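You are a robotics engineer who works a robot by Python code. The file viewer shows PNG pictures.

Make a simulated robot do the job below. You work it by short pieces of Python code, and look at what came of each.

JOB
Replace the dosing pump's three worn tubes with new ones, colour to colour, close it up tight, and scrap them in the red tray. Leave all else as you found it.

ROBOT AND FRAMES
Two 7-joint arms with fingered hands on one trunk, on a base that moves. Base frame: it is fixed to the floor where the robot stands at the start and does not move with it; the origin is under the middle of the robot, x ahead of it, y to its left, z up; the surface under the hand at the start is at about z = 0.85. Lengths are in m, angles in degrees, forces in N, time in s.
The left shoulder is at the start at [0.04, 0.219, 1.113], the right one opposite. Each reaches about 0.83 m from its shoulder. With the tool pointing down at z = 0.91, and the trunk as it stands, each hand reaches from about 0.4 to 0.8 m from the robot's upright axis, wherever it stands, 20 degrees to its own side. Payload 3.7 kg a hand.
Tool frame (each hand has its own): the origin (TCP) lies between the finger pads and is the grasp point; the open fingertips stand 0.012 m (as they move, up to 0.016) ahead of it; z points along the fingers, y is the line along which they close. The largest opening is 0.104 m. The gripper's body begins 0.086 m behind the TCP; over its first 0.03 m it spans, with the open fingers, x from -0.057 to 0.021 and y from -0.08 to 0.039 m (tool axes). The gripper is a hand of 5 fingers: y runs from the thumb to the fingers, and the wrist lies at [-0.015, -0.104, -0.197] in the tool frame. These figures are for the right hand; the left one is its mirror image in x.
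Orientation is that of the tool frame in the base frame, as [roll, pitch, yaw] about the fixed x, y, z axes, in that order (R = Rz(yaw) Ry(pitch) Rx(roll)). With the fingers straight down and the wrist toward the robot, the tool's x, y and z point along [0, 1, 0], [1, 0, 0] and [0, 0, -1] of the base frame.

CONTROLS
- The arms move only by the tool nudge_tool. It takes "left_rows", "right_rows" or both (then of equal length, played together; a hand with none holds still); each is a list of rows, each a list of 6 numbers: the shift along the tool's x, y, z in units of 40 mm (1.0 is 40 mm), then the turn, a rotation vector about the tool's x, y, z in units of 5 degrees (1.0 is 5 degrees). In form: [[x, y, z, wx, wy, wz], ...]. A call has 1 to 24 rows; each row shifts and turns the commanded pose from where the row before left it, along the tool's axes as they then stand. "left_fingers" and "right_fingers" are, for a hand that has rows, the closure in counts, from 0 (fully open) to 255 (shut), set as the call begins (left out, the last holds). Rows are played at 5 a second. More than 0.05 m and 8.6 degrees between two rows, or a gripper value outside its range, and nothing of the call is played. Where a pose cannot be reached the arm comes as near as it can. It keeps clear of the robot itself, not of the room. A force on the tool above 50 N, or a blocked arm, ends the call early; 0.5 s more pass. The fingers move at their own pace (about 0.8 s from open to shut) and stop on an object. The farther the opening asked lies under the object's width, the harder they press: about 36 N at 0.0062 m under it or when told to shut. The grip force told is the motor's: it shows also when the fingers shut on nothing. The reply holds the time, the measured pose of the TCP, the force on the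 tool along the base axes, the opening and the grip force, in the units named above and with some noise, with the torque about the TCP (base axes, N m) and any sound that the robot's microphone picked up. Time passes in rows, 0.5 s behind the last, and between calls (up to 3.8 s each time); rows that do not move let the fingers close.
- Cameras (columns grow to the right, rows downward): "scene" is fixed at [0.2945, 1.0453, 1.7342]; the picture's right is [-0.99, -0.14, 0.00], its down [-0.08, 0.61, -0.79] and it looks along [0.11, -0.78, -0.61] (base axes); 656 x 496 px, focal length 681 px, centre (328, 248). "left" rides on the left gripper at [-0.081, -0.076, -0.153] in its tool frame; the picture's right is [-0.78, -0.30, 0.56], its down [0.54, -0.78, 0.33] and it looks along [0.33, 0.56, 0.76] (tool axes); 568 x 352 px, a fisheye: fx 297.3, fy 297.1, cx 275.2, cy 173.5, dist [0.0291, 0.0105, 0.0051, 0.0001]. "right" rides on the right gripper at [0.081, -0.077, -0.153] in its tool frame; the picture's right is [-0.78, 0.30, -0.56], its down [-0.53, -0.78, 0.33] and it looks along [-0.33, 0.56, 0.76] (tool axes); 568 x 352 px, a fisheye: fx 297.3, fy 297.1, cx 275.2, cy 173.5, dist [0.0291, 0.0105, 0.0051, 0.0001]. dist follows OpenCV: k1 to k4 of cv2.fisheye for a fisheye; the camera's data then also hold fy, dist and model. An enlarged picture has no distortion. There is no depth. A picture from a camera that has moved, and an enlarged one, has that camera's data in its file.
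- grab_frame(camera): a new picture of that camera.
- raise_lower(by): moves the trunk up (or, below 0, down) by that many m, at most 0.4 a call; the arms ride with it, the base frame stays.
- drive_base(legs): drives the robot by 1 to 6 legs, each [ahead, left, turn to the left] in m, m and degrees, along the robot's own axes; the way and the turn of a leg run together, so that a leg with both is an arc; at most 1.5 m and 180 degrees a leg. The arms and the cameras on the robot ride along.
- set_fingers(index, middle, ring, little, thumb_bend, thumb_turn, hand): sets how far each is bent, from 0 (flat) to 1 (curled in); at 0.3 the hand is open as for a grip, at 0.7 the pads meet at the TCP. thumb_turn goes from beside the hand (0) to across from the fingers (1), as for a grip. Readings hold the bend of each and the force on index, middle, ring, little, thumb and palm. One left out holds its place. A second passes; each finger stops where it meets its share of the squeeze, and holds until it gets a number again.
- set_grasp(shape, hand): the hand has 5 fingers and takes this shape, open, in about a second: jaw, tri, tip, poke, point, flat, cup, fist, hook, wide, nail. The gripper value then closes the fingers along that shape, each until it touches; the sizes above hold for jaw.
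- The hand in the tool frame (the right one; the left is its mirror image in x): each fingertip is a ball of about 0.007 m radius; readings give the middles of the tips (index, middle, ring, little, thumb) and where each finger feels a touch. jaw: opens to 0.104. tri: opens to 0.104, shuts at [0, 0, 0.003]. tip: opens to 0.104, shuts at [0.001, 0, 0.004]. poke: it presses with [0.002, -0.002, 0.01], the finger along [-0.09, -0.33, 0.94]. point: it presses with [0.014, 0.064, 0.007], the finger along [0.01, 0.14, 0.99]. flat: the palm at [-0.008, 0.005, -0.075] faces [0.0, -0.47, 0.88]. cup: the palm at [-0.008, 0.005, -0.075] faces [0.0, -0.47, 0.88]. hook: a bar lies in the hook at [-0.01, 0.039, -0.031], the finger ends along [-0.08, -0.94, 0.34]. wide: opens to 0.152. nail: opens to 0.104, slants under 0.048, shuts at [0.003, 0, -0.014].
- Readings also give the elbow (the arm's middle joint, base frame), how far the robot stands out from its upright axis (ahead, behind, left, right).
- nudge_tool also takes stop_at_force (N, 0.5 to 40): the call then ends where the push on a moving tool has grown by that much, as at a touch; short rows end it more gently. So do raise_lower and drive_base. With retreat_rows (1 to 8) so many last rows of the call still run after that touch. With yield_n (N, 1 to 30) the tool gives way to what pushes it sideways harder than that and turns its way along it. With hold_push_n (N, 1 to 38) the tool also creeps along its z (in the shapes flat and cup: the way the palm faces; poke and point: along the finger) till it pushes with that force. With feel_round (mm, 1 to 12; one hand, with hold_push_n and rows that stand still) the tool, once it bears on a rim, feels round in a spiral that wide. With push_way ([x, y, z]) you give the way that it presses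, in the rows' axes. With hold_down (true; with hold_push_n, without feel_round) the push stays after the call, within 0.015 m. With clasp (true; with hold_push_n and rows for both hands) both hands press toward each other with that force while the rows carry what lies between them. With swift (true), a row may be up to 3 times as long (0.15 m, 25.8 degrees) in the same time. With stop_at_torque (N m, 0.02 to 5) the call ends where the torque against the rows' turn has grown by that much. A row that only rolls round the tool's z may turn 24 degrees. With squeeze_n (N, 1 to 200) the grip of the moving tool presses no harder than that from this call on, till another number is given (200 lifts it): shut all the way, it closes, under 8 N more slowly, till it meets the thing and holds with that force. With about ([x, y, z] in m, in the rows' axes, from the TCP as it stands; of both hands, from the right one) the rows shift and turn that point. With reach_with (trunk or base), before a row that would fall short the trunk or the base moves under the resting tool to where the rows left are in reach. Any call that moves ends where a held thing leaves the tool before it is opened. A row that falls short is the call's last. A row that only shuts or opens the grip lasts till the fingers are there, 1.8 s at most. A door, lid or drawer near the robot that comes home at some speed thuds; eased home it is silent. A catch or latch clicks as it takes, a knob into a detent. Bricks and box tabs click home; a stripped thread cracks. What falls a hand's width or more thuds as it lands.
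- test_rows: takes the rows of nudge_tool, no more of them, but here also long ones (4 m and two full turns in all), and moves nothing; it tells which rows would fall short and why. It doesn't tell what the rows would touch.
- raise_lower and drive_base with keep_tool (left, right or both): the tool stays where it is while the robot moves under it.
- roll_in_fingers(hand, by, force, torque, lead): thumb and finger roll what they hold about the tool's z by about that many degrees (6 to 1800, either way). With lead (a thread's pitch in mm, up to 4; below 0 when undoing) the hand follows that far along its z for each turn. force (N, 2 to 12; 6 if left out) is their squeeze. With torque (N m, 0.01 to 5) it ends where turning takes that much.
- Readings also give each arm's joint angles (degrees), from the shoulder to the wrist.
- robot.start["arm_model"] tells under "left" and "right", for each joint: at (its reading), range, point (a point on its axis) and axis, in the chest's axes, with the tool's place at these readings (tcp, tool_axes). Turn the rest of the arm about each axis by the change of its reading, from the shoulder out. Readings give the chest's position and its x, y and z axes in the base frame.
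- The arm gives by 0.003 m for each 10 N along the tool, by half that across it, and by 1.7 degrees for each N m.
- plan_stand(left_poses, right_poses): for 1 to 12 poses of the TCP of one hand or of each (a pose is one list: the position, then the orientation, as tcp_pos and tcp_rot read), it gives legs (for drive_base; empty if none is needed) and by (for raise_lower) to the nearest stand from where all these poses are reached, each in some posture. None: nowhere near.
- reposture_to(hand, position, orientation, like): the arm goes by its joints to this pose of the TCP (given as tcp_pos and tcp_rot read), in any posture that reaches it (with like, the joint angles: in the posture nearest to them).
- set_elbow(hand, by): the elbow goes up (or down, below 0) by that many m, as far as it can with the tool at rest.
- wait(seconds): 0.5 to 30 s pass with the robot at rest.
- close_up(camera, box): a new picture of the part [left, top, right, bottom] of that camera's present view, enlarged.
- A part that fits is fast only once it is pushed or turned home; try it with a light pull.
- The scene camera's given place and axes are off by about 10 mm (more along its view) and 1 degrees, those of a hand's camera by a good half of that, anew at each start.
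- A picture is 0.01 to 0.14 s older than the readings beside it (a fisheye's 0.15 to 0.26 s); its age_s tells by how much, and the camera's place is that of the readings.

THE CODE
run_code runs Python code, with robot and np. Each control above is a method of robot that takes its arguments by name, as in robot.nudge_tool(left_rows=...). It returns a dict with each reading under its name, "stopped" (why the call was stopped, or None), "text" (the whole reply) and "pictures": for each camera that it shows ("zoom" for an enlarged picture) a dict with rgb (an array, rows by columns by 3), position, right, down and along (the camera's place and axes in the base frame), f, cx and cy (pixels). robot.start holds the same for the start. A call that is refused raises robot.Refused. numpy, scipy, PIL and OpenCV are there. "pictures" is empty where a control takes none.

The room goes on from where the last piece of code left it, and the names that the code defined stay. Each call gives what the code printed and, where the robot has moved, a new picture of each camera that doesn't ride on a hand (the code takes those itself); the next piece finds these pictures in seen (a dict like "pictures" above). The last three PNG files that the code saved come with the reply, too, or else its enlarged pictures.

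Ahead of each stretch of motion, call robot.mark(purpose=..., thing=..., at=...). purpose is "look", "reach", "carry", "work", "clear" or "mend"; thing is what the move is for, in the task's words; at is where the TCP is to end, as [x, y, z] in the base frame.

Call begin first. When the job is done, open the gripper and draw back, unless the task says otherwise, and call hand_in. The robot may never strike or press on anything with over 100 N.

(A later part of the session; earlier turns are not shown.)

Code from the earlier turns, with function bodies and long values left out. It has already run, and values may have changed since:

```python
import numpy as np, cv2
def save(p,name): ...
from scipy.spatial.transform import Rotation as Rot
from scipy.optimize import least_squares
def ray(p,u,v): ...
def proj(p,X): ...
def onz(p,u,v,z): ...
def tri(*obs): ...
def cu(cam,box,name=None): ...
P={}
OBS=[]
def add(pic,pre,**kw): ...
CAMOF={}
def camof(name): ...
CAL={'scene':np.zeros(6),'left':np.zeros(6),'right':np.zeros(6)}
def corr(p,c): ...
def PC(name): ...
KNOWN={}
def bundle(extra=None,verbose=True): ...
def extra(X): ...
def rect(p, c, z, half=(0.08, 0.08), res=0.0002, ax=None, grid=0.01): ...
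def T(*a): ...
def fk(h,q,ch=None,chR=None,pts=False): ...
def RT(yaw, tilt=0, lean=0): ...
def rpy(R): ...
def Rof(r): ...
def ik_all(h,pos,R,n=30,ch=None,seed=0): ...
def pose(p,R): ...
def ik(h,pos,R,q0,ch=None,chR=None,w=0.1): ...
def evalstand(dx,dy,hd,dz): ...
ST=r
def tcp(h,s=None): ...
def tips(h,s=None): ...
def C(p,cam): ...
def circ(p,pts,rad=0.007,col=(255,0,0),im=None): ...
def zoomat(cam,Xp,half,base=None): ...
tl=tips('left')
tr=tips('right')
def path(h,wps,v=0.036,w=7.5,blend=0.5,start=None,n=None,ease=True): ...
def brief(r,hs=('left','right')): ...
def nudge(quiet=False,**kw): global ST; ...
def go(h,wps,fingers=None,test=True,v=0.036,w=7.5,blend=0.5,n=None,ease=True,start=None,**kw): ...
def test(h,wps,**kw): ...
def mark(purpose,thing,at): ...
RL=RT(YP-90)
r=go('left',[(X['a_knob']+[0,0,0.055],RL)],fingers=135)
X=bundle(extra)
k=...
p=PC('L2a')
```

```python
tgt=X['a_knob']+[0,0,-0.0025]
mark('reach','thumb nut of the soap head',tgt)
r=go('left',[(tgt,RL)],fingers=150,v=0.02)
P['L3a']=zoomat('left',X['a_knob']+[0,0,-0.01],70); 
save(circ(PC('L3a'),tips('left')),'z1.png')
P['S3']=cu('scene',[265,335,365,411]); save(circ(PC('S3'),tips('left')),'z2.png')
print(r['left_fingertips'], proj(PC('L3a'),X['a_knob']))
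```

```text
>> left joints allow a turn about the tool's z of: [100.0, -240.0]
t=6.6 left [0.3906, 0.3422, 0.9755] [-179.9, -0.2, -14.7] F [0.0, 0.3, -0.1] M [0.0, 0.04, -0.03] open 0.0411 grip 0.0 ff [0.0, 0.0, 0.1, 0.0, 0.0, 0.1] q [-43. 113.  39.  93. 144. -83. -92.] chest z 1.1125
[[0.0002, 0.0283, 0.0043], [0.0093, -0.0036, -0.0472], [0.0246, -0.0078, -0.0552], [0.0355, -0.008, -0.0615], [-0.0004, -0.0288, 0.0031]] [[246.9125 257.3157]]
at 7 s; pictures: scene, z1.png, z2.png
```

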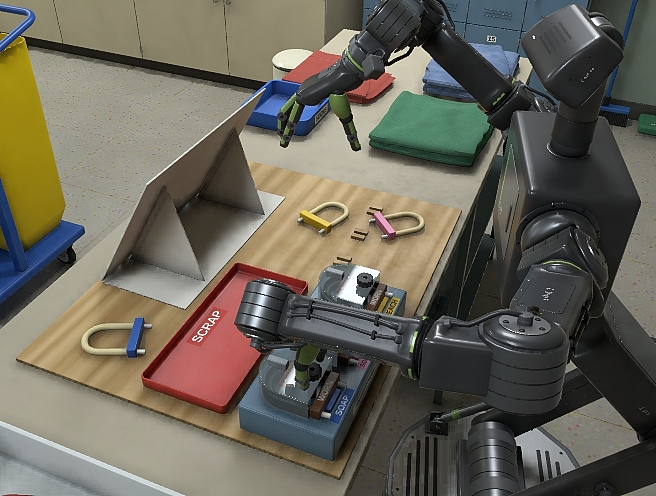

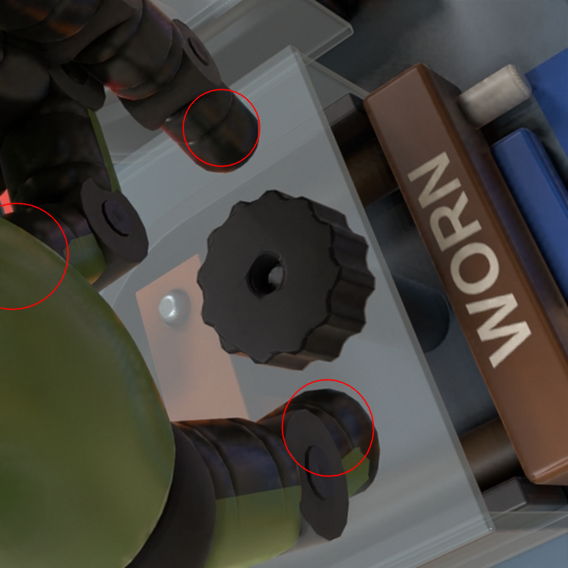

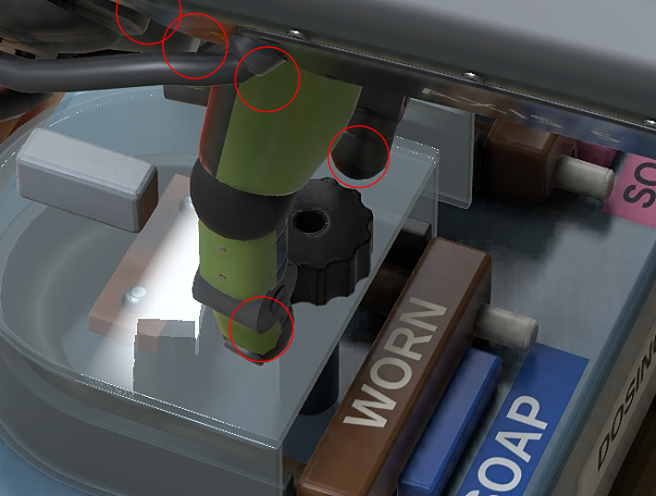

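```python
add('L3a','a_',knob=(266,274),pinR=(171,307),bFR=(364,100),bNR=(421,63),bFL=(537,484))
add('S3','a_',knob=(310,221))
t3=tips('left')
KNOWN['t3i']=t3[0]; KNOWN['t3t']=t3[4]
OBS+= [('S3','t3i',360,153),('S3','t3t',258,331),('L3a','t3i',221,135),('L3a','t3t',330,438)]
X=bundle(extra)
for k in ['a_knob','b_knob','c_knob','a_bFL','box_NL','blue_bFL','pink_tipL','yel_tipL']: print(k,X[k])
print(proj(PC('L3a'),X['a_knob']),proj(PC('L2a'),X['a_knob']))
print({k:v for k,v in P['L3a'].items() if k!='rgb'})
p,R=tcp('left'); print(R.T@(P['L3a']['position']-p),R.T@P['L3a']['along'])
```

```text
{'scene': array([ 0.0027, -0.0093,  0.0207,  0.0072,  0.0204, -0.01  ]), 'left': array([-0.0016, -0.0056,  0.0022, -0.0087,  0.0083,  0.014 ]), 'right': array([ 0.0005, -0.0006, -0.0004, -0.0163, -0.0042,  0.0011])}
rms 0.0008615124230461792 [('S_soft', 'b_bFL', np.float64(1.3)), ('S_soft', 'b_bNL', np.float64(1.4)), ('R_bl', 'c_bFR', np.float64(1.5)), ('L_soap', 'box_FL', np.float64(1.3)), ('L0', 'tray_FL', np.float64(1.4)), ('L0', 'tray_NL', np.float64(1.6)), ('L0', 'tray_FR', np.float64(2.8)), ('L0', 'tray_NR', np.float64(1.6)), ('R0', 'tray_FL', np.float64(1.4)), ('R0', 'tray_NL', np.float64(2.1)), ('R0', 'tray_FR', np.float64(2.9)), ('S0', 'tray_NR', np.float64(1.8)), ('Lf_i', 'Lf_i', np.float64(1.3)), ('Lf_t', 'Lf_t', np.float64(1.4)), ('Rf_t', 'Rf_t', np.float64(1.6)), ('Sf_l', 'Sl_t', np.float64(1.3)), ('L2b', 'b_bFL', np.float64(1.7)), ('L2b', 'b_bNL', np.float64(1.9)), ('S_new', 'pink_bFL', np.float64(1.6)), ('L2c', 'pink_bFL', np.float64(1.6)), ('L3a', 'a_knob', np.float64(3.1)), ('L3a', 'a_pinR', np.float64(2.8)), ('L3a', 'a_bFR', np.float64(3.1)), ('L3a', 'a_bNR', np.float64(3.2)), ('L3a', 'a_bFL', np.float64(1.4)), ('S3', 't3t', np.float64(1.6))]
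a_knob [0.3905 0.342  0.9764]
b_knob [0.3608 0.2315 0.9767]
c_knob [0.3312 0.1214 0.977 ]
a_bFL [0.3869 0.386  0.9362]
box_NL [0.3477 0.4179 0.9184]
blue_bFL [0.7222 0.2566 0.8772]
pink_tipL [ 0.3434 -0.2075  0.8629]
yel_tipL [ 0.4975 -0.1779  0.8669]
[[252.0325 261.3008]] [[228.9322 232.0448]]
{'position': array([0.332 , 0.4392, 1.1276]), 'right': array([-0.6727,  0.4841, -0.5596]), 'down': array([ 0.717 ,  0.6131, -0.3315]), 'along': array([ 0.1826, -0.6243, -0.7595]), 'f': 1115.2, 'cx': 259.4, 'cy': 40.4, 'age_s': 0.242}
[-0.0808 -0.0792 -0.1522] [0.3324 0.5589 0.7597]
at 7 s; pictures: none, as the robot has not moved
```

```python
for i in range(3):
    g=robot.grab_frame(camera='left')['pictures']['left']; p,R=tcp('left'); print(R.T@(g['position']-p),R.T@g['along'],g['age_s'])
P['L3b']=zoomat('left',X['a_knob']+[0,0,-0.01],70); 
save(circ(PC('L3b'),tips('left')),'z1.png'); print(proj(PC('L3b'),X['a_knob']))
```

```text
[-0.0808 -0.0792 -0.1522] [0.3324 0.5589 0.7597] 0.242
[-0.0808 -0.0792 -0.1522] [0.3324 0.5589 0.7597] 0.242
[-0.0808 -0.0792 -0.1522] [0.3324 0.5589 0.7597] 0.242
[[247.8391 256.8027]]
at 7 s; pictures: z1.png
```

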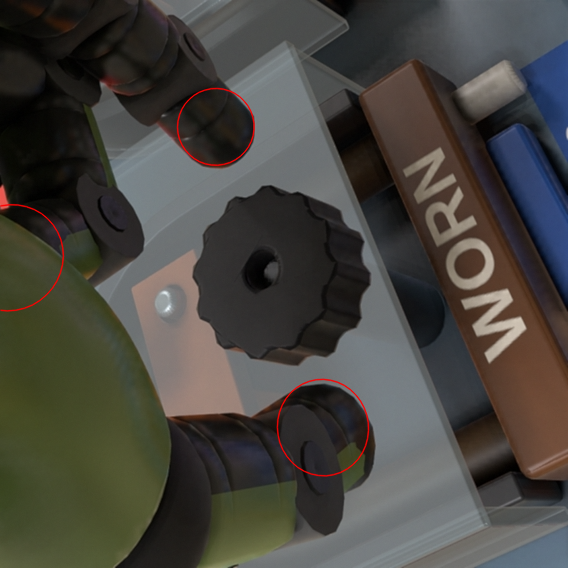

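```python
for nm,pp,rr in [('L0',[0.4157,0.3835,1.1681],[-179.9,0.1,90.1]),('L1',[0.4153,0.3835,1.1684],[-179.8,0.1,90.1]),('L2',[0.3914,0.3416,1.032],[-179.9,-0.2,-14.7]),('L3a',[0.3906,0.3422,0.9755],[-179.9,-0.2,-14.7])]:
    R=Rof(rr); g=P[nm]; print(nm,R.T@(g['position']-pp),R.T@g['along'],R.T@g['right'],g['age_s'])
R=Rof([-179.9,0,90]); g=P['R0']; print(R.T@(g['position']-[0.4234,0.0407,1.1856]),R.T@g['along'],R.T@g['right'])
print(fk('left',ST['left_joint angles'],np.array(ST['chest position']),np.array(ST['chest axes']).T)[0], ST['left_tcp_pos'])
```

```text
L0 [-0.0808 -0.0768 -0.1508] [0.3334 0.5566 0.7609] [-0.776  -0.2964  0.5567] 0.247
L1 [-0.0806 -0.0771 -0.1509] [0.333  0.5574 0.7606] [-0.7765 -0.2954  0.5565] 0.249
L2 [-0.0806 -0.0776 -0.1522] [0.3343 0.5561 0.7609] [-0.7763 -0.2953  0.557 ] 0.245
L3a [-0.0808 -0.0792 -0.1522] [0.3324 0.5589 0.7597] [-0.7755 -0.2966  0.5574] 0.242
[ 0.0811 -0.075  -0.1524] [-0.3351  0.5563  0.7604] [-0.7757  0.2952 -0.5577]
[0.3893 0.3414 0.9767] [0.3906, 0.3422, 0.9755]
at 7 s; pictures: none, as the robot has not moved
```

```python
ST=robot.wait(seconds=0.5); brief(ST,['left'])
P['L3c']=zoomat('left',X['a_knob']+[0,0,-0.01],70); g=P['L3c']; p,R=tcp('left'); print(R.T@(g['position']-p),R.T@g['along'],g['position'])
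save(circ(PC('L3c'),tips('left')),'z1.png'); print(proj(PC('L3c'),X['a_knob']))
```

```text
t=7.1 left [0.3907, 0.3426, 0.9757] [-179.9, -0.2, -14.6] F [0.7, 0.5, -0.1] M [-0.01, 0.02, -0.01] open 0.0412 grip 0.0 ff [0.0, 0.0, 0.0, 0.1, 0.1, 0.1] q [-43. 113.  39.  93. 144. -83. -92.] chest z 1.1125
[-0.081  -0.0794 -0.1521] [0.3329 0.5594 0.7591] [0.3317 0.4397 1.1277]
[[247.234  255.0479]]
at 7 s; pictures: scene, z1.png
```

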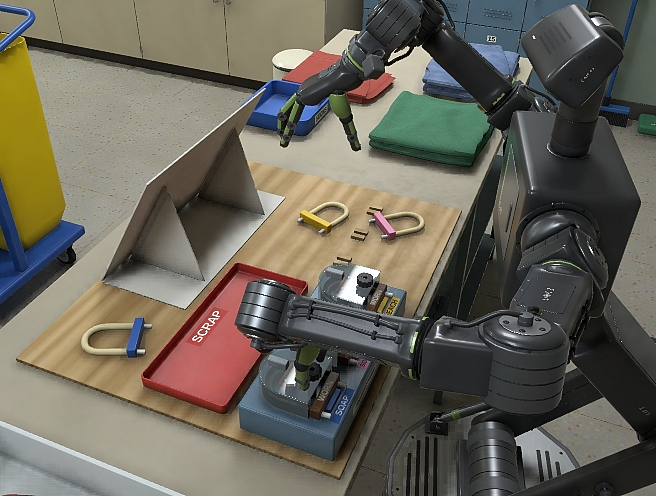

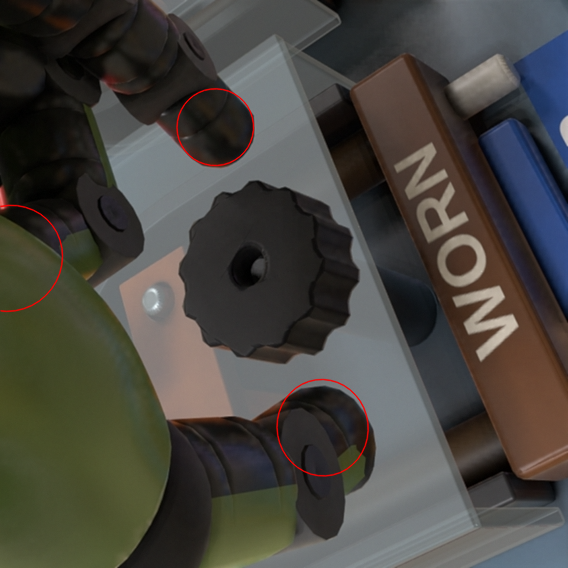

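```python
def _ortho(r,a):
    a=np.array(a)/np.linalg.norm(a); r=np.array(r)-a*(np.array(r)@a); r/=np.linalg.norm(r); return np.stack([r,np.cross(a,r),a],1)
HN={'left':(np.array([-0.081,-0.077,-0.152]),_ortho([-0.776,-0.296,0.557],[0.3333,0.557,0.7605])),
    'right':(np.array([0.081,-0.077,-0.152]),_ortho([-0.776,0.296,-0.557],[-0.3333,0.557,0.7605]))}
def tie(p,h,pos,R):
    q=dict(p); q['given']=p.get('given',p['position']); q['position']=np.array(pos)+R@HN[h][0]; M=R@HN[h][1]; q['right'],q['down'],q['along']=M.T; q['tcp']=(np.array(pos),R); return q
GROUP={}
for n in list(P):
    if n[0]=='R': P[n]=tie(P[n],'right',[0.4233,0.0407,1.1857],Rof([-179.9,0,90])); GROUP[n]='R0'
    elif n.startswith('L2'): P[n]=tie(P[n],'left',[0.3914,0.3416,1.032],Rof([-179.9,-0.2,-14.7])); GROUP[n]='L2'
    elif n.startswith('L3'): P[n]=tie(P[n],'left',[0.39065,0.3424,0.9756],Rof([-179.9,-0.2,-14.65])); GROUP[n]='L3'
    elif n[0]=='L': P[n]=tie(P[n],'left',[0.4155,0.3835,1.1682],Rof([-179.85,0.1,90.1])); GROUP[n]='L0'
for n in ['Lf_i','Lf_t','Rf_i','Rf_t']: GROUP.pop(n)
OBS[:]=[o for o in OBS if o[0]!='L3a']
add('L3c','a_',knob=(249,265),pinR=(157,300),bFR=(352,91),bNR=(408,53),bFL=(527,479))
P['L3f']=P['L3c']; OBS+=[('L3f','t3i',216,128),('L3f','t3t',326,434)]
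SIG={'L2':(0.003,0.008)}
DP={}
def PC(name):
    p=P[name]; c=CAL[camof(name)]
    if name in GROUP and GROUP[name] in DP: c=c+DP[GROUP[name]]
    return corr(p,c)
def bundle(extra=None,verbose=True):
    from collections import defaultdict
    by=defaultdict(list)
    for pic,k,u,v in OBS: by[k].append((pic,u,v))
    names=[k for k in by if k not in KNOWN and len({tuple(np.round(P[pic]['position'],2)) for pic,_,_ in by[k]})>1]
    X0=[tri(*[(PC(pic),u,v) for pic,u,v in by[k]])[0] for k in names]
    cams=['scene','left','right']; gs=sorted({GROUP[o[0]] for o in OBS if o[0] in GROUP})
    x0=np.concatenate([CAL[c] for c in cams]+[DP.get(g,np.zeros(6)) for g in gs]+X0); n0=18+6*len(gs)
    ob=[o for o in OBS if o[1] in KNOWN or o[1] in names]; pics=sorted({o[0] for o in ob})
    Dd=[]
    for pic,k,u,v in ob:
        p=P[pic];o,d=ray(p,u,v);M=np.stack([p['right'],p['down'],p['along']],1);Dd.append(np.linalg.solve(M,d))
    Dd=np.array(Dd); pi=np.array([pics.index(o[0]) for o in ob]); allk=names+list(KNOWN); ki=np.array([allk.index(o[1]) for o in ob]); KX=np.array(list(KNOWN.values()))
    sg=np.array([0.001 if o[1] in KNOWN else (0.0005 if P[o[0]].get('model')!='fisheye' and o[0]!='S0' else 0.002) for o in ob])
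    M0=np.array([np.stack([P[n]['right'],P[n]['down'],P[n]['along']],1) for n in pics]); O0=np.array([P[n]['position'] for n in pics])
    def f(x,rep=False):
        cal={c:x[6*i:6*i+6] for i,c in enumerate(cams)}; dp={g:x[18+6*i:24+6*i] for i,g in enumerate(gs)}
        XA=np.vstack([x[n0:].reshape(-1,3),KX]); Xd=dict(zip(allk,XA))
        cc=np.array([cal[camof(n)]+(dp[GROUP[n]] if n in GROUP else 0) for n in pics])
        O=O0+np.einsum('nij,nj->ni',M0,cc[:,:3]); M=M0@Rot.from_rotvec(cc[:,3:]).as_matrix()
        dd=np.einsum('nij,nj->ni',M[pi],Dd); e=XA[ki]-O[pi]; e=e-dd*np.sum(e*dd,1)[:,None]
        if rep: return Xd,[(o[0],o[1],n) for o,n in zip(ob,np.linalg.norm(e,axis=1))],dp
        res=[(e/sg[:,None]).ravel(),cal['scene']/np.array([.007,.007,.012,.012,.012,.012])]
        for c in ['left','right']: res.append(cal[c]/np.array([.004,.004,.006,.007,.007,.007]))
        for g in gs:
            a,b=SIG.get(g,(0.001,0.002)); res.append(dp[g]/np.array([a,a,a,b,b,b]))
        if extra: res.append(np.array(extra(Xd)))
        return np.concatenate(res)
    s=least_squares(f,x0,loss='soft_l1',x_scale=0.001,f_scale=2)
    for i,c in enumerate(cams): CAL[c]=s.x[6*i:6*i+6]
    Xd,R,dp=f(s.x,True); DP.update(dp)
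    if verbose:
        print(CAL); print(dp); print('rms',np.sqrt(np.mean([r[2]**2 for r in R])),[(a,b,round(float(c)*1000,1)) for a,b,c in R if c>0.0013])
    return Xd
X=bundle(extra)
for k in ['a_knob','b_knob','c_knob','a_bFL','box_NL','blue_bFL','pink_tipL','yel_tipL']: print(k,X[k])
p,R=tcp('left'); print('knob in tool',R.T@(X['a_knob']-p))
```

```text
{'scene': array([ 0.008 , -0.0042,  0.0232,  0.0119,  0.015 , -0.0056]), 'left': array([-0.0003, -0.0036,  0.0019, -0.0043,  0.    ,  0.0108]), 'right': array([ 0.0015, -0.0001,  0.0011, -0.0091, -0.0032,  0.004 ])}
{'L0': array([ 0.0007, -0.0004,  0.0002,  0.    ,  0.0004, -0.0004]), 'L2': array([ 0.0009,  0.0002,  0.0011, -0.0048, -0.0023,  0.0047]), 'L3': array([-0.0005, -0.0003, -0.0003,  0.0003, -0.0002,  0.0006]), 'R0': array([-0.0002, -0.0005, -0.0004, -0.0002, -0.0003,  0.0006])}
rms 0.00066775580374724 [('S_soft', 'b_bNL', 1.4), ('L0', 'tray_FL', 1.6), ('L0', 'tray_NL', 1.4), ('L0', 'tray_FR', 2.6), ('L0', 'tray_NR', 1.5), ('R0', 'tray_NL', 2.3), ('R0', 'tray_FR', 2.6), ('S0', 'tray_NR', 1.8), ('Rf_t', 'Rf_t', 1.4), ('L2b', 'b_bNL', 1.5), ('S_new', 'pink_bFL', 1.6), ('L2c', 'pink_bFL', 1.6), ('S3', 't3t', 1.8)]
a_knob [0.3914 0.3422 0.9768]
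b_knob [0.362  0.2319 0.9769]
c_knob [0.3326 0.1219 0.9772]
a_bFL [0.3878 0.3856 0.9366]
box_NL [0.3489 0.4179 0.919 ]
blue_bFL [0.7224 0.258  0.8818]
pink_tipL [ 0.3462 -0.2006  0.8691]
yel_tipL [ 0.4989 -0.1735  0.8725]
knob in tool [ 0.0008  0.0002 -0.0011]
at 7 s; pictures: none, as the robot has not moved
```

```python
mark('work','thumb nut of the soap head',tcp('left')[0]+[0,0,0.004])
r=robot.roll_in_fingers(hand='left',by=-360,force=8,lead=-1.5); ST=r; brief(r,['left'])
def shot(cam,Xp,half,name=None):
    p=zoomat(cam,Xp,half)
    if cam!='scene': p=tie(p,cam,*tcp(cam))
    if name: P[name]=p; CAMOF[name]=cam
    return C(p,cam)
def zoomat(cam,Xp,half,base=None):
    base=robot.grab_frame(camera=cam)['pictures'][cam]
    u,v=proj(C(base,cam),Xp)[0]; H,W=base['rgb'].shape[:2]
    hv=half*(496/656) if cam=='scene' else half
    return cu(cam,[max(0,u-half),max(0,v-hv),min(W,u+half),min(H,v+hv)])
p=shot('left',X['a_knob']+[0,0,-0.01],70,'L4'); save(circ(p,tips('left')),'z1.png'); print(proj(p,X['a_knob']))
pp,R=tcp('left'); print(R.T@(p['given']-pp))
s=cu('scene',[265,335,365,411],'z2.png'); P['S4']=s
```

```text
>> fingers rolled: -360.0
>> strokes: 3
t=34.2 left [0.3904, 0.3437, 0.9762] [-179.9, -0.3, 165.2] F [0.0, -1.0, -0.4] M [-0.02, 0.01, -0.03] open 0.0331 grip 0.0 ff [0.0, 0.0, 0.0, 0.1, 0.0, 0.1] q [-30. 135.  29. 125.  89. -87. 134.] chest z 1.1126
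[[242.756  250.4696]]
[-0.0815 -0.0757 -0.1542]
at 34 s; pictures: scene, z1.png, z2.png
```

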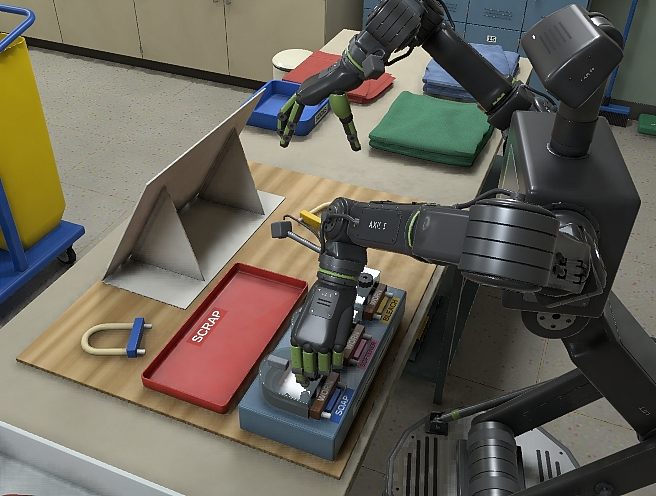

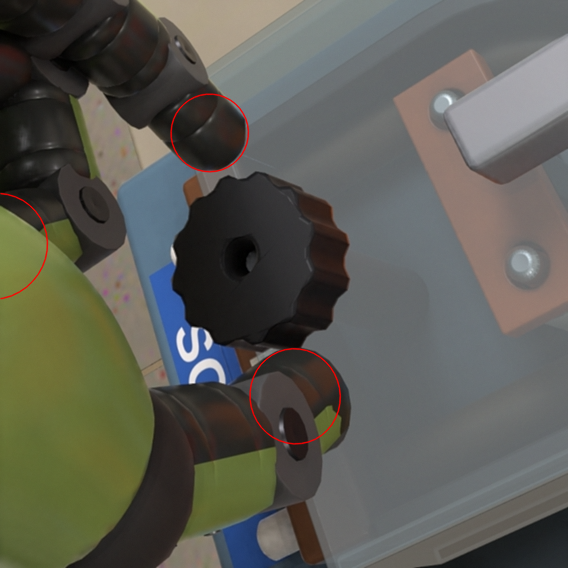

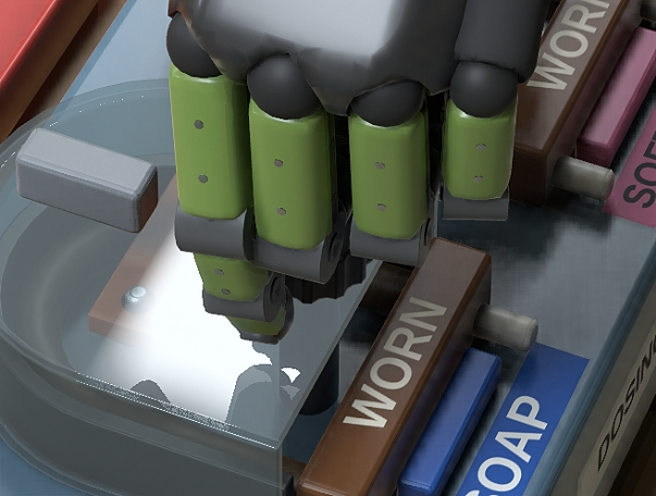

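```python
a=P['S3']['rgb'][200:330,270:400]; b=P['S4']['rgb'][200:330,270:400]
im=np.hstack([cv2.resize(x,None,fx=4,fy=4,interpolation=cv2.INTER_CUBIC) for x in (a,b)])
im=np.clip((im/255.)**0.6*255,0,255).astype(np.uint8)
for y in range(0,520,40): cv2.line(im,(515,y),(525,y),(255,255,0),1)
save(im,'z1.png')
print(proj(PC('S3'),[X['a_knob'],X['a_knob']+[0,0,0.001]]))
for h in 'ab': print(h)
o,d=ray(C(P['L4'],'left'),240,256); k=X['a_knob']; t=((k-o)[:2]@d[:2])/(d[:2]@d[:2]); print(o+t*d)
print([ (n,onz(C(P['L4'],'left'),u,v,X[n][2]),X[n]) for n,u,v in [('a_pinR',446,108),('a_pinL',525,266)]])
```

```text
[[310.643  220.8295]
 [310.6413 217.7645]]
a
b
[0.3906 0.3417 0.9772]
[('a_pinR', array([0.4288, 0.3472, 0.9523]), array([0.4224, 0.3178, 0.9523])), ('a_pinL', array([0.4209, 0.3168, 0.9527]), array([0.4309, 0.3486, 0.9527]))]
at 34 s; pictures: z1.png
```

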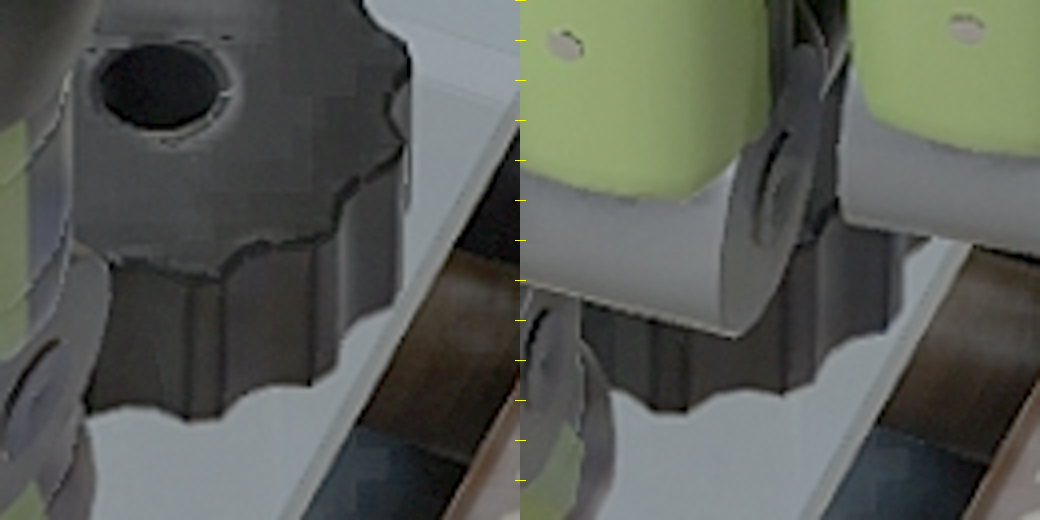

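```python
mark('work','thumb nut of the soap head',tcp('left')[0]+[0,0,0.005])
r=robot.roll_in_fingers(hand='left',by=-1800,force=6,lead=-1.0); ST=r; brief(r,['left'])
p=shot('left',X['a_knob']+[0,0,-0.005],70,'L5'); save(circ(p,tips('left')),'z1.png'); print(proj(p,X['a_knob']))
s=cu('scene',[265,335,365,411],'z2.png'); P['S5']=s
```

```text
>> fingers rolled: -760.0
>> strokes: 5
t=96.6 left [0.3917, 0.3421, 0.9815] [-179.9, -0.7, -154.0] F [-0.7, -0.1, 0.0] M [-0.01, -0.03, 0.0] open 0.0315 grip 0.1 ff [0.0, 0.0, 0.0, 0.0, 0.1, 0.0] q [-36. 147.  26. 108. 115. -93. 158.] chest z 1.112
[[267.5304 257.3291]]
at 97 s; pictures: scene, z1.png, z2.png
```

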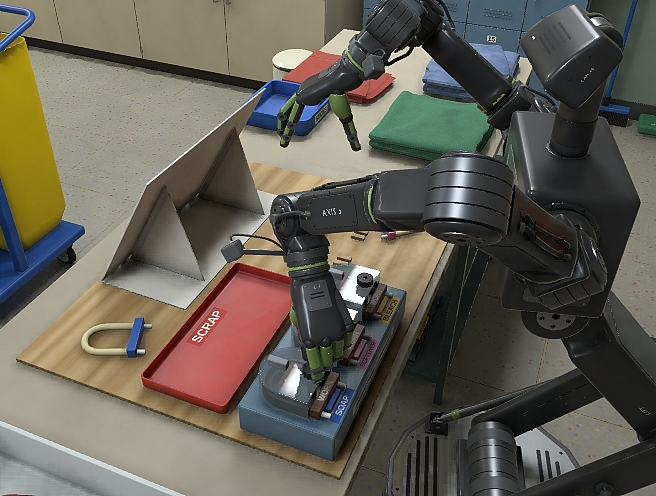

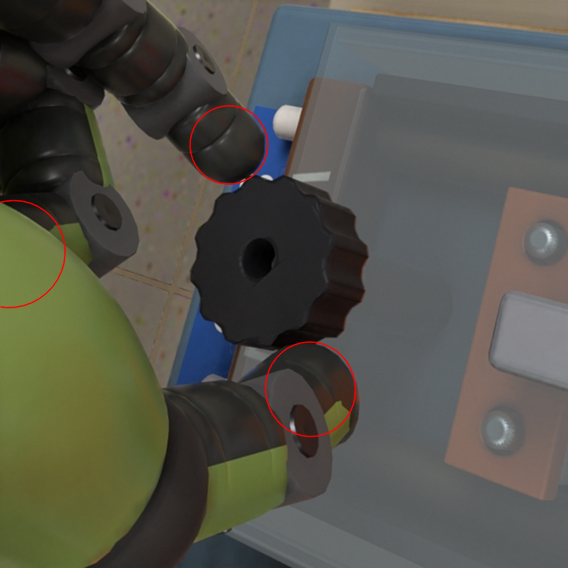

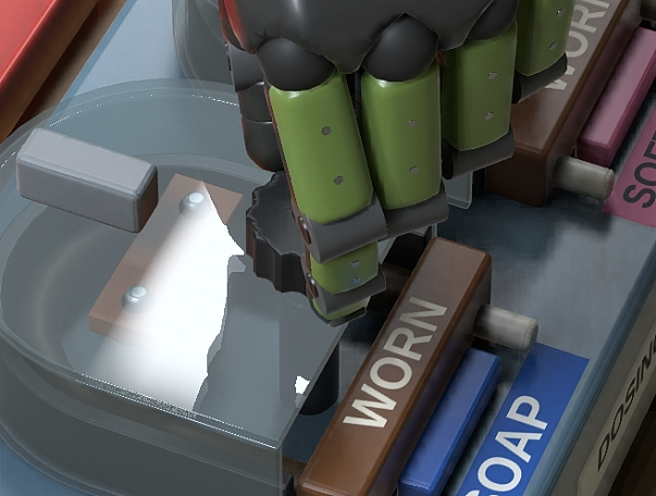

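```python
print(ST['text'])
a=P['S3']['rgb'][170:330,230:390]; b=P['S5']['rgb'][170:330,230:390]
im=np.hstack([cv2.resize(x,None,fx=4,fy=4,interpolation=cv2.INTER_CUBIC) for x in (a,b)])
im=np.clip((im/255.)**0.6*255,0,255).astype(np.uint8)
for y in range(0,640,40): cv2.line(im,(635,y),(645,y),(255,255,0),1)
save(im,'z1.png')
p=C(P['L5'],'left')
print([ (n,onz(p,u,v,X[n][2])-X[n]) for n,u,v in [('a_pinL',543,242),('a_pinR',500,430)]])
o,d=ray(p,259,259); k=X['a_knob']; t=((k-o)[:2]@d[:2])/(d[:2]@d[:2]); print(o+t*d)
```

```text
clock: 96.6
left_tcp_pos: [0.3917, 0.3421, 0.9815]
left_tcp_rot: [-179.9, -0.7, -154.0]
left_contact_force: [-0.7, -0.1, 0.0]
left_mean force: [-0.18, 0.11, -0.48]
left_moment: [-0.01, -0.03, 0.0]
left_opening: 0.0315
left_grasp_force: 0.1
left_shape: tip
left_bend: [0.57, 0.94, 0.96, 0.97, 0.58, 1.0]
left_finger forces: [0.0, 0.0, 0.0, 0.0, 0.1, 0.0]
left_fingertips: [[0.0, 0.023, 0.0045], [0.0089, -0.0043, -0.0475], [0.0248, -0.0076, -0.0568], [0.0374, -0.0086, -0.0629], [-0.0002, -0.0232, 0.0029]]
left_joint angles: [-35.5, 146.6, 26.3, 108.2, 114.6, -92.9, 157.5]
left_elbow: [0.2133, 0.3865, 1.3213]
right_tcp_pos: [0.4233, 0.0408, 1.1858]
right_tcp_rot: [-179.9, 0.0, 90.0]
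right_contact_force: [-0.1, 0.1, -0.2]
right_mean force: [-0.06, -0.08, 0.09]
right_moment: [0.0, -0.05, 0.01]
right_opening: 0.1036
right_grasp_force: 0.0
right_shape: jaw
right_bend: [0.3, 0.3, 0.3, 0.3, 0.3, 0.97]
right_finger forces: [0.1, 0.0, 0.0, 0.1, 0.0, 0.1]
right_fingertips: [[0.0061, 0.0574, 0.0035], [-0.0109, 0.0585, 0.0043], [-0.0276, 0.0591, -0.0002], [-0.0434, 0.0563, -0.019], [0.0001, -0.0582, 0.0022]]
right_joint angles: [127.1, 10.4, -81.0, 90.4, -89.9, 99.1, -100.1]
right_elbow: [0.2908, -0.2587, 1.3055]
trunk travel left (down, up): [-0.349, 0.122]
robot x, y, heading: [0.0015, -0.0007, -0.1]
stands out: [0.501, 0.374, 0.465, 0.316]
chest position: [0.0025, 0.0009, 1.112]
chest axes: [[1.0, 0.0, -0.0017], [0.0, 1.0, -0.0012], [0.0017, 0.0012, 1.0]]
fingers rolled: -760.0
strokes: 5
[('a_pinL', array([-0.0005, -0.0014,  0.    ])), ('a_pinR', array([-0.0003, -0.0007,  0.    ]))]
[0.3912 0.3416 0.9791]
at 97 s; pictures: z1.png
```

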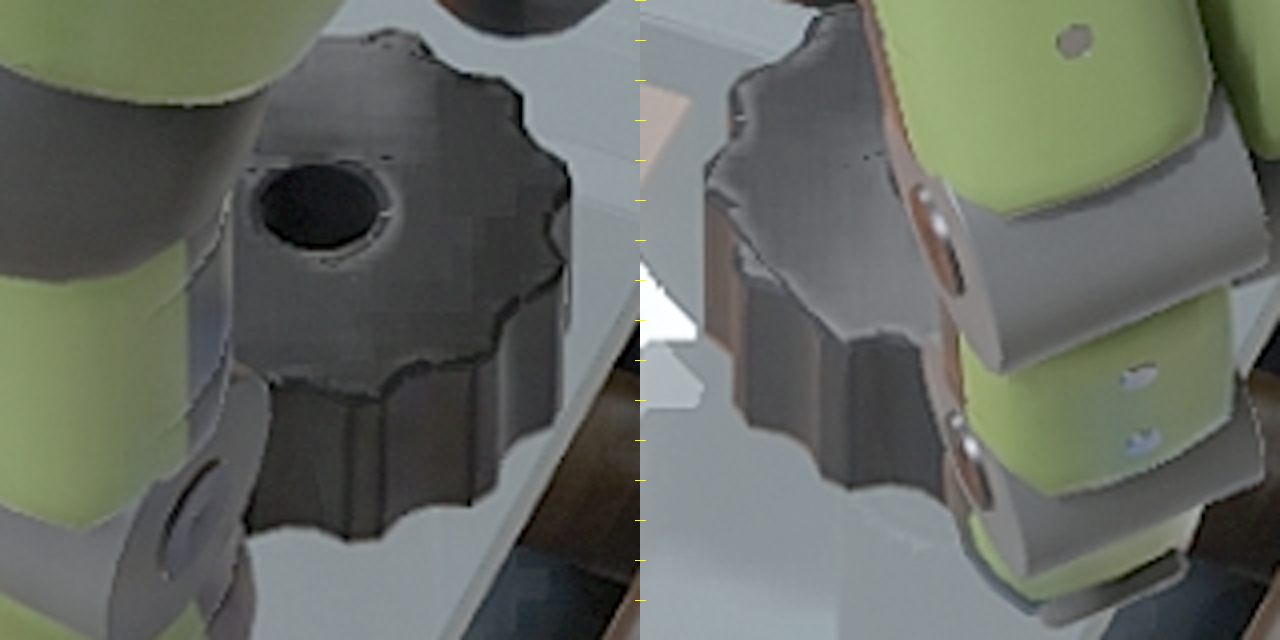

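```python
import time
p,R=tcp('left'); tgt=np.array([0.3914,0.3422,0.9772])
mark('work','thumb nut of the soap head',tgt)
r=go('left',[(tgt,R)],n=2)
t0=time.time()
r=robot.roll_in_fingers(hand='left',by=-1800,force=6,lead=-0.8); ST=r; brief(r,['left']); print(time.time()-t0)
p=shot('left',X['a_knob']+[0,0,-0.005],70,'L6'); save(circ(p,tips('left')),'z1.png'); print(proj(p,X['a_knob']))
s=cu('scene',[265,335,365,411],'z2.png'); P['S6']=s
```

```text
>> left joints allow a turn about the tool's z of: [320.0, -20.0]
t=97.4 left [0.3906, 0.3416, 0.9764] [-180.0, -0.7, -153.9] F [0.7, 0.3, -0.1] M [-0.02, 0.0, 0.0] open 0.0315 grip 0.1 ff [0.1, 0.0, 0.0, 0.0, 0.0, 0.0] q [-37. 145.  29. 108. 113. -94. 159.] chest z 1.1121
STOPPED: it has come off its thread and is still held
>> fingers rolled: -360.0
>> strokes: 3
>> stopped: it has come off its thread and is still held
t=129.1 left [0.3911, 0.3419, 0.9834] [179.9, -0.7, -153.6] F [0.0, -0.7, -0.5] M [0.02, -0.01, -0.01] open 0.0244 grip 6.3 ff [5.4, 0.1, 0.1, 0.0, 4.8, 0.0] q [-38. 143.  31. 108. 112. -98. 159.] chest z 1.1104
59.77264356613159
[[268.428  257.7282]]
at 129 s; pictures: scene, z1.png, z2.png
```

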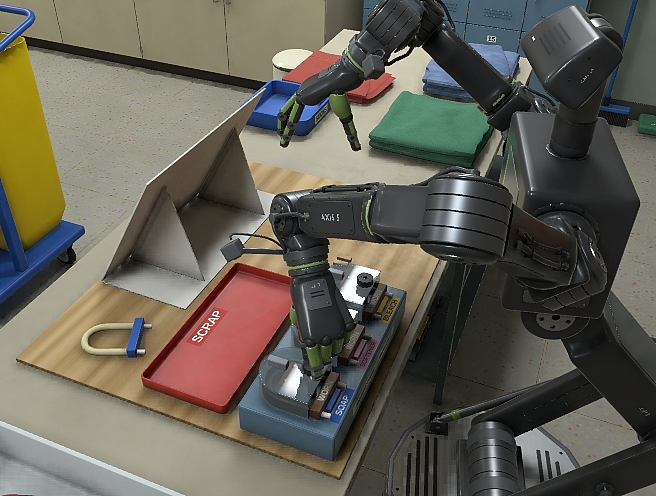

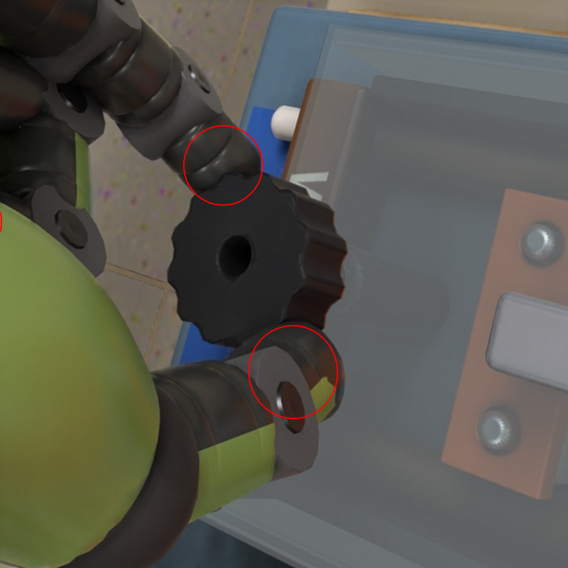

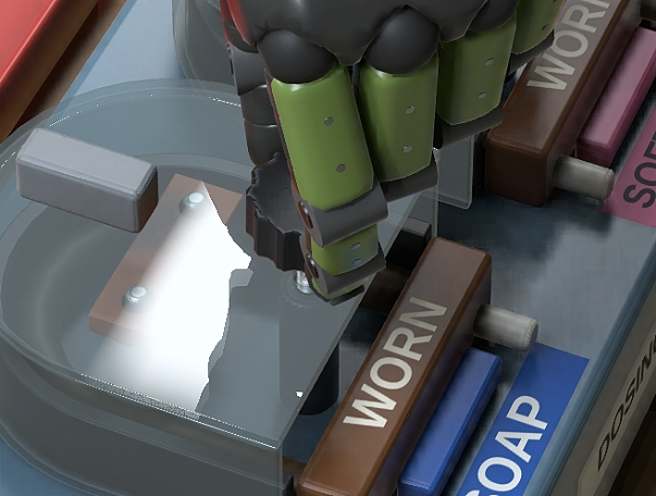

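```python
def still(rows,k=1): return rows+[[0,0,0,0,0,0]]*k
def go(h,wps,fingers=None,v=0.036,w=7.5,blend=0.5,n=None,ease=True,start=None,rest=0,**kw):
    rows=still(path(h,wps,v=v,w=w,blend=blend,n=n,ease=ease,start=start),rest)
    r=None
    while rows:
        k=len(rows) if len(rows)<=24 else (len(rows)+1)//2 if len(rows)<=48 else 24
        a={h+'_rows':rows[:k]}; rows=rows[k:]
        if fingers is not None: a[h+'_fingers']=int(fingers); fingers=None
        r=nudge(**a,**kw)
        if r['stopped']: break
    return r
p,R=tcp('left'); NUT_OFF={'a':(p.copy(),R.copy())}
mark('carry','thumb nut of the soap head',p+[0,0,0.03])
r=go('left',[(p+[0,0,0.03],R)],v=0.015,rest=1)
P['S7']=cu('scene',[265,320,365,396],'z2.png')
p=shot('left',X['a_knob']+[0,0,0.015],70,'L7'); save(circ(p,tips('left')),'z1.png')
```

```text
>> left joints allow a turn about the tool's z of: [320.0, -20.0]
t=130.4 left [0.3921, 0.341, 1.014] [179.9, -0.7, -153.6] F [0.2, 0.0, 0.5] M [-0.02, 0.02, 0.0] open 0.0217 grip 36.3 ff [29.8, 0.0, 0.0, 0.0, 29.8, 0.0] q [ -34.  144.   32.  106.  114. -101.  156.] chest z 1.1104
at 130 s; pictures: scene, z2.png, z1.png
```

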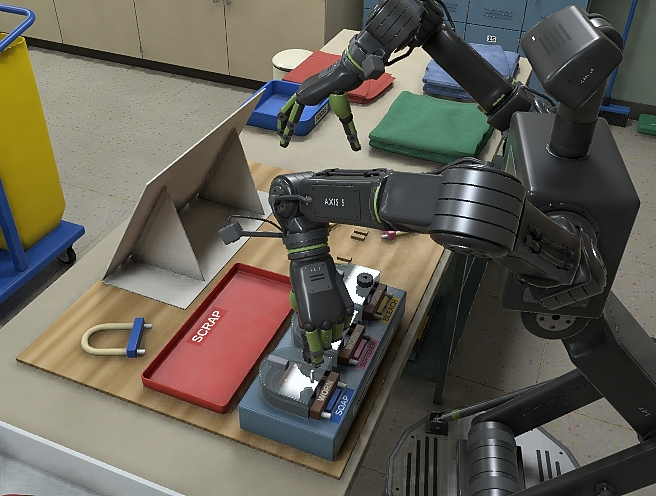

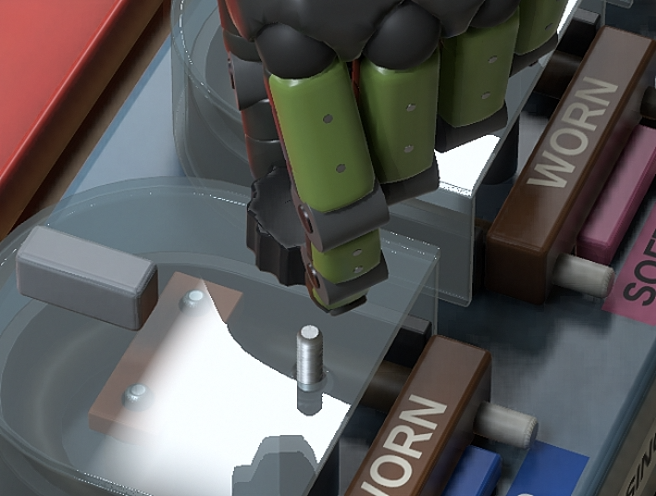

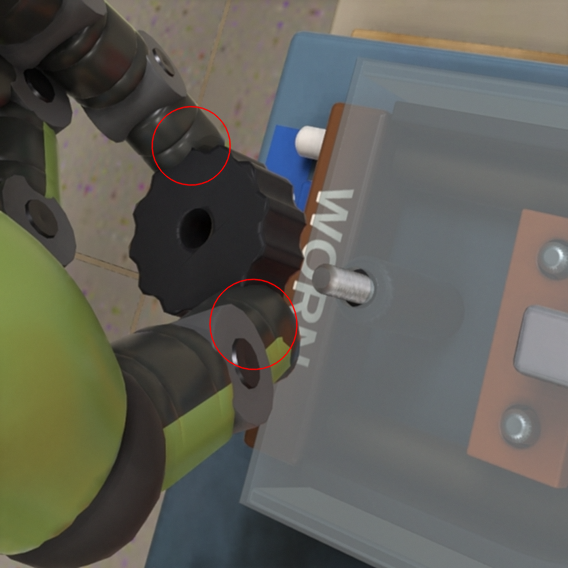

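```python
add('L7','a_',stud=(322,277),pinL=(555,259),pinR=(519,427)); GROUP['L7']='L7'
add('S7','a_',stud=(310,332))
add('L4','a_',pinL=(446,108),pinR=(525,266)); GROUP['L4']='L4'
add('L5','a_',pinL=(543,242),pinR=(500,430)); GROUP['L5']='L5'
X=bundle(extra,verbose=False); print(CAL,DP); print(X['a_stud'],X['a_knob'])
p=PC('S_new')
for z in [0.872]:
    print([onz(p,u,v,z) for u,v in [(305,224),(368,235),(363,246),(299,234),(289,247),(353,260),(349,271),(284,258)]])
print(proj(p,[[0.37,-0.13,0.872],[0.37,-0.13,0.862]]))
P['R_rest2']=tie(cu('right',[185,285,230,330],'z1.png'),'right',*tcp('right'))
P['S_rest']=cu('scene',[325,222,385,268],'z2.png')
save(rect(PC('R_rest2'),[0.393,-0.053],0.872,half=(0.035,0.035),res=0.0001,grid=0.005),'z3.png')
```

```text
{'scene': array([ 0.008 , -0.0043,  0.0235,  0.0119,  0.0152, -0.0066]), 'left': array([-0.0002, -0.0041,  0.0018, -0.0049,  0.0007,  0.0104]), 'right': array([ 0.0015, -0.0002,  0.0013, -0.0097, -0.0032,  0.0029])} {'L0': array([ 0.0009, -0.0001,  0.0002, -0.0003,  0.0005, -0.0002]), 'L2': array([ 0.0007,  0.0003,  0.0016, -0.004 , -0.0026,  0.0043]), 'L3': array([-0.0006, -0.0004, -0.0002,  0.0004, -0.0003,  0.0005]), 'R0': array([-0.0001, -0.0003, -0.0004, -0.0004, -0.0002,  0.0005]), 'L4': array([ 0.0004, -0.0008, -0.0001,  0.0006,  0.0003, -0.0001]), 'L5': array([-0.0002, -0.0001, -0.0001,  0.0001, -0.0001, -0.    ]), 'L7': array([ 0.0006, -0.0005,  0.0001,  0.0004,  0.0005, -0.0002])}
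[0.391  0.3423 0.9729] [0.3911 0.3417 0.9766]
[array([ 0.3744, -0.1685,  0.872 ]), array([ 0.345 , -0.1642,  0.872 ]), array([ 0.3465, -0.1553,  0.872 ]), array([ 0.3763, -0.1602,  0.872 ]), array([ 0.3798, -0.1495,  0.872 ]), array([ 0.3501, -0.1438,  0.872 ]), array([ 0.3512, -0.1352,  0.872 ]), array([ 0.3812, -0.1407,  0.872 ])]
[[306.5227 274.1035]
 [305.6631 291.9092]]
at 130 s; pictures: z1.png, z2.png, z3.png
```

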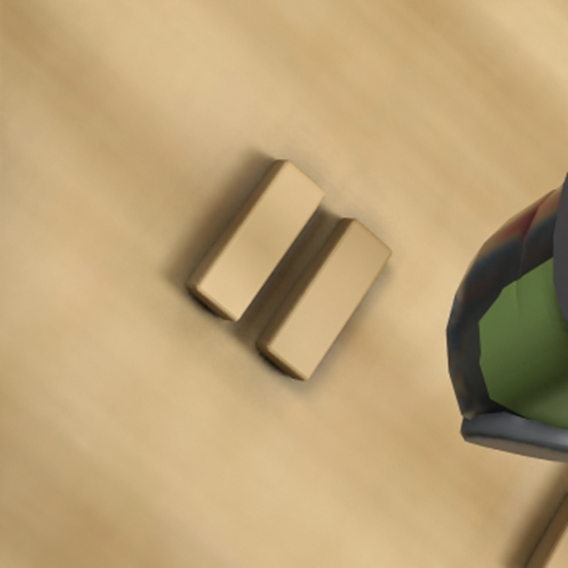

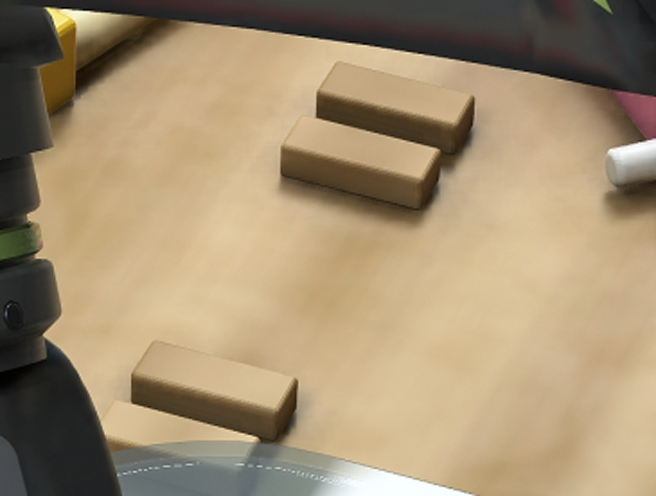

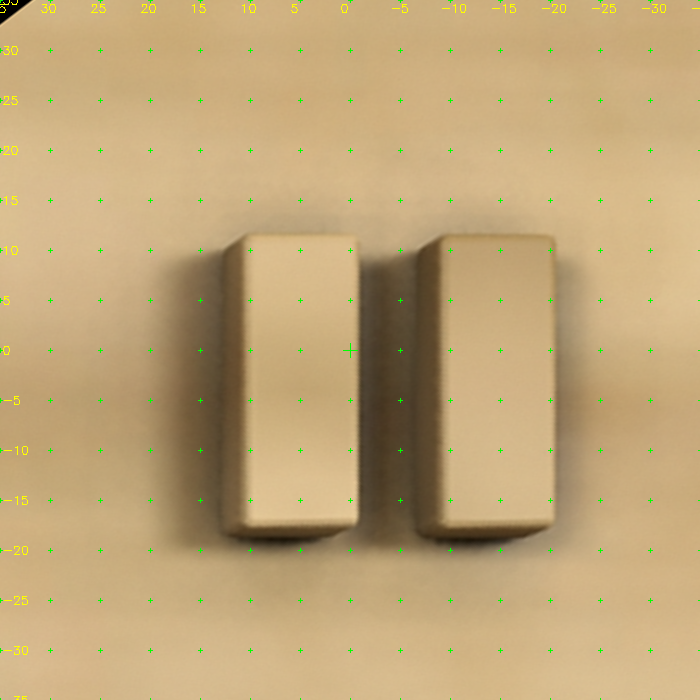

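```python
def gam(im,g=0.5): return np.clip((im/255.)**g*255,0,255).astype(np.uint8)
def crop(im,u,v,h,k): return cv2.resize(im[max(0,v-h):v+h,max(0,u-h):u+h],(2*h*k,2*h*k),interpolation=cv2.INTER_CUBIC)
a=crop(P['L2b']['rgb'],115,125,70,4); b=crop(P['L2c']['rgb'],495,415,70,4)
save(gam(np.hstack([a,b])),'z1.png')
s=cu('scene',[290,335,335,390]); save(gam(s['rgb']),'z2.png')
save(gam(crop(P['S6']['rgb'],300,260,60,6)),'z3.png')
print(T(('S_soap',447,103),('L2a',231,91)),T(('S_soap',317,345),('L2a',366,381)))
```

```text
(array([0.3669, 0.3   , 0.9584]), [0.000342661184715164, 0.0003426611847151739]) (array([0.3903, 0.3907, 0.9593]), [0.00040964610262179, 0.00040964610262196496])
at 130 s; pictures: z1.png, z2.png, z3.png
```

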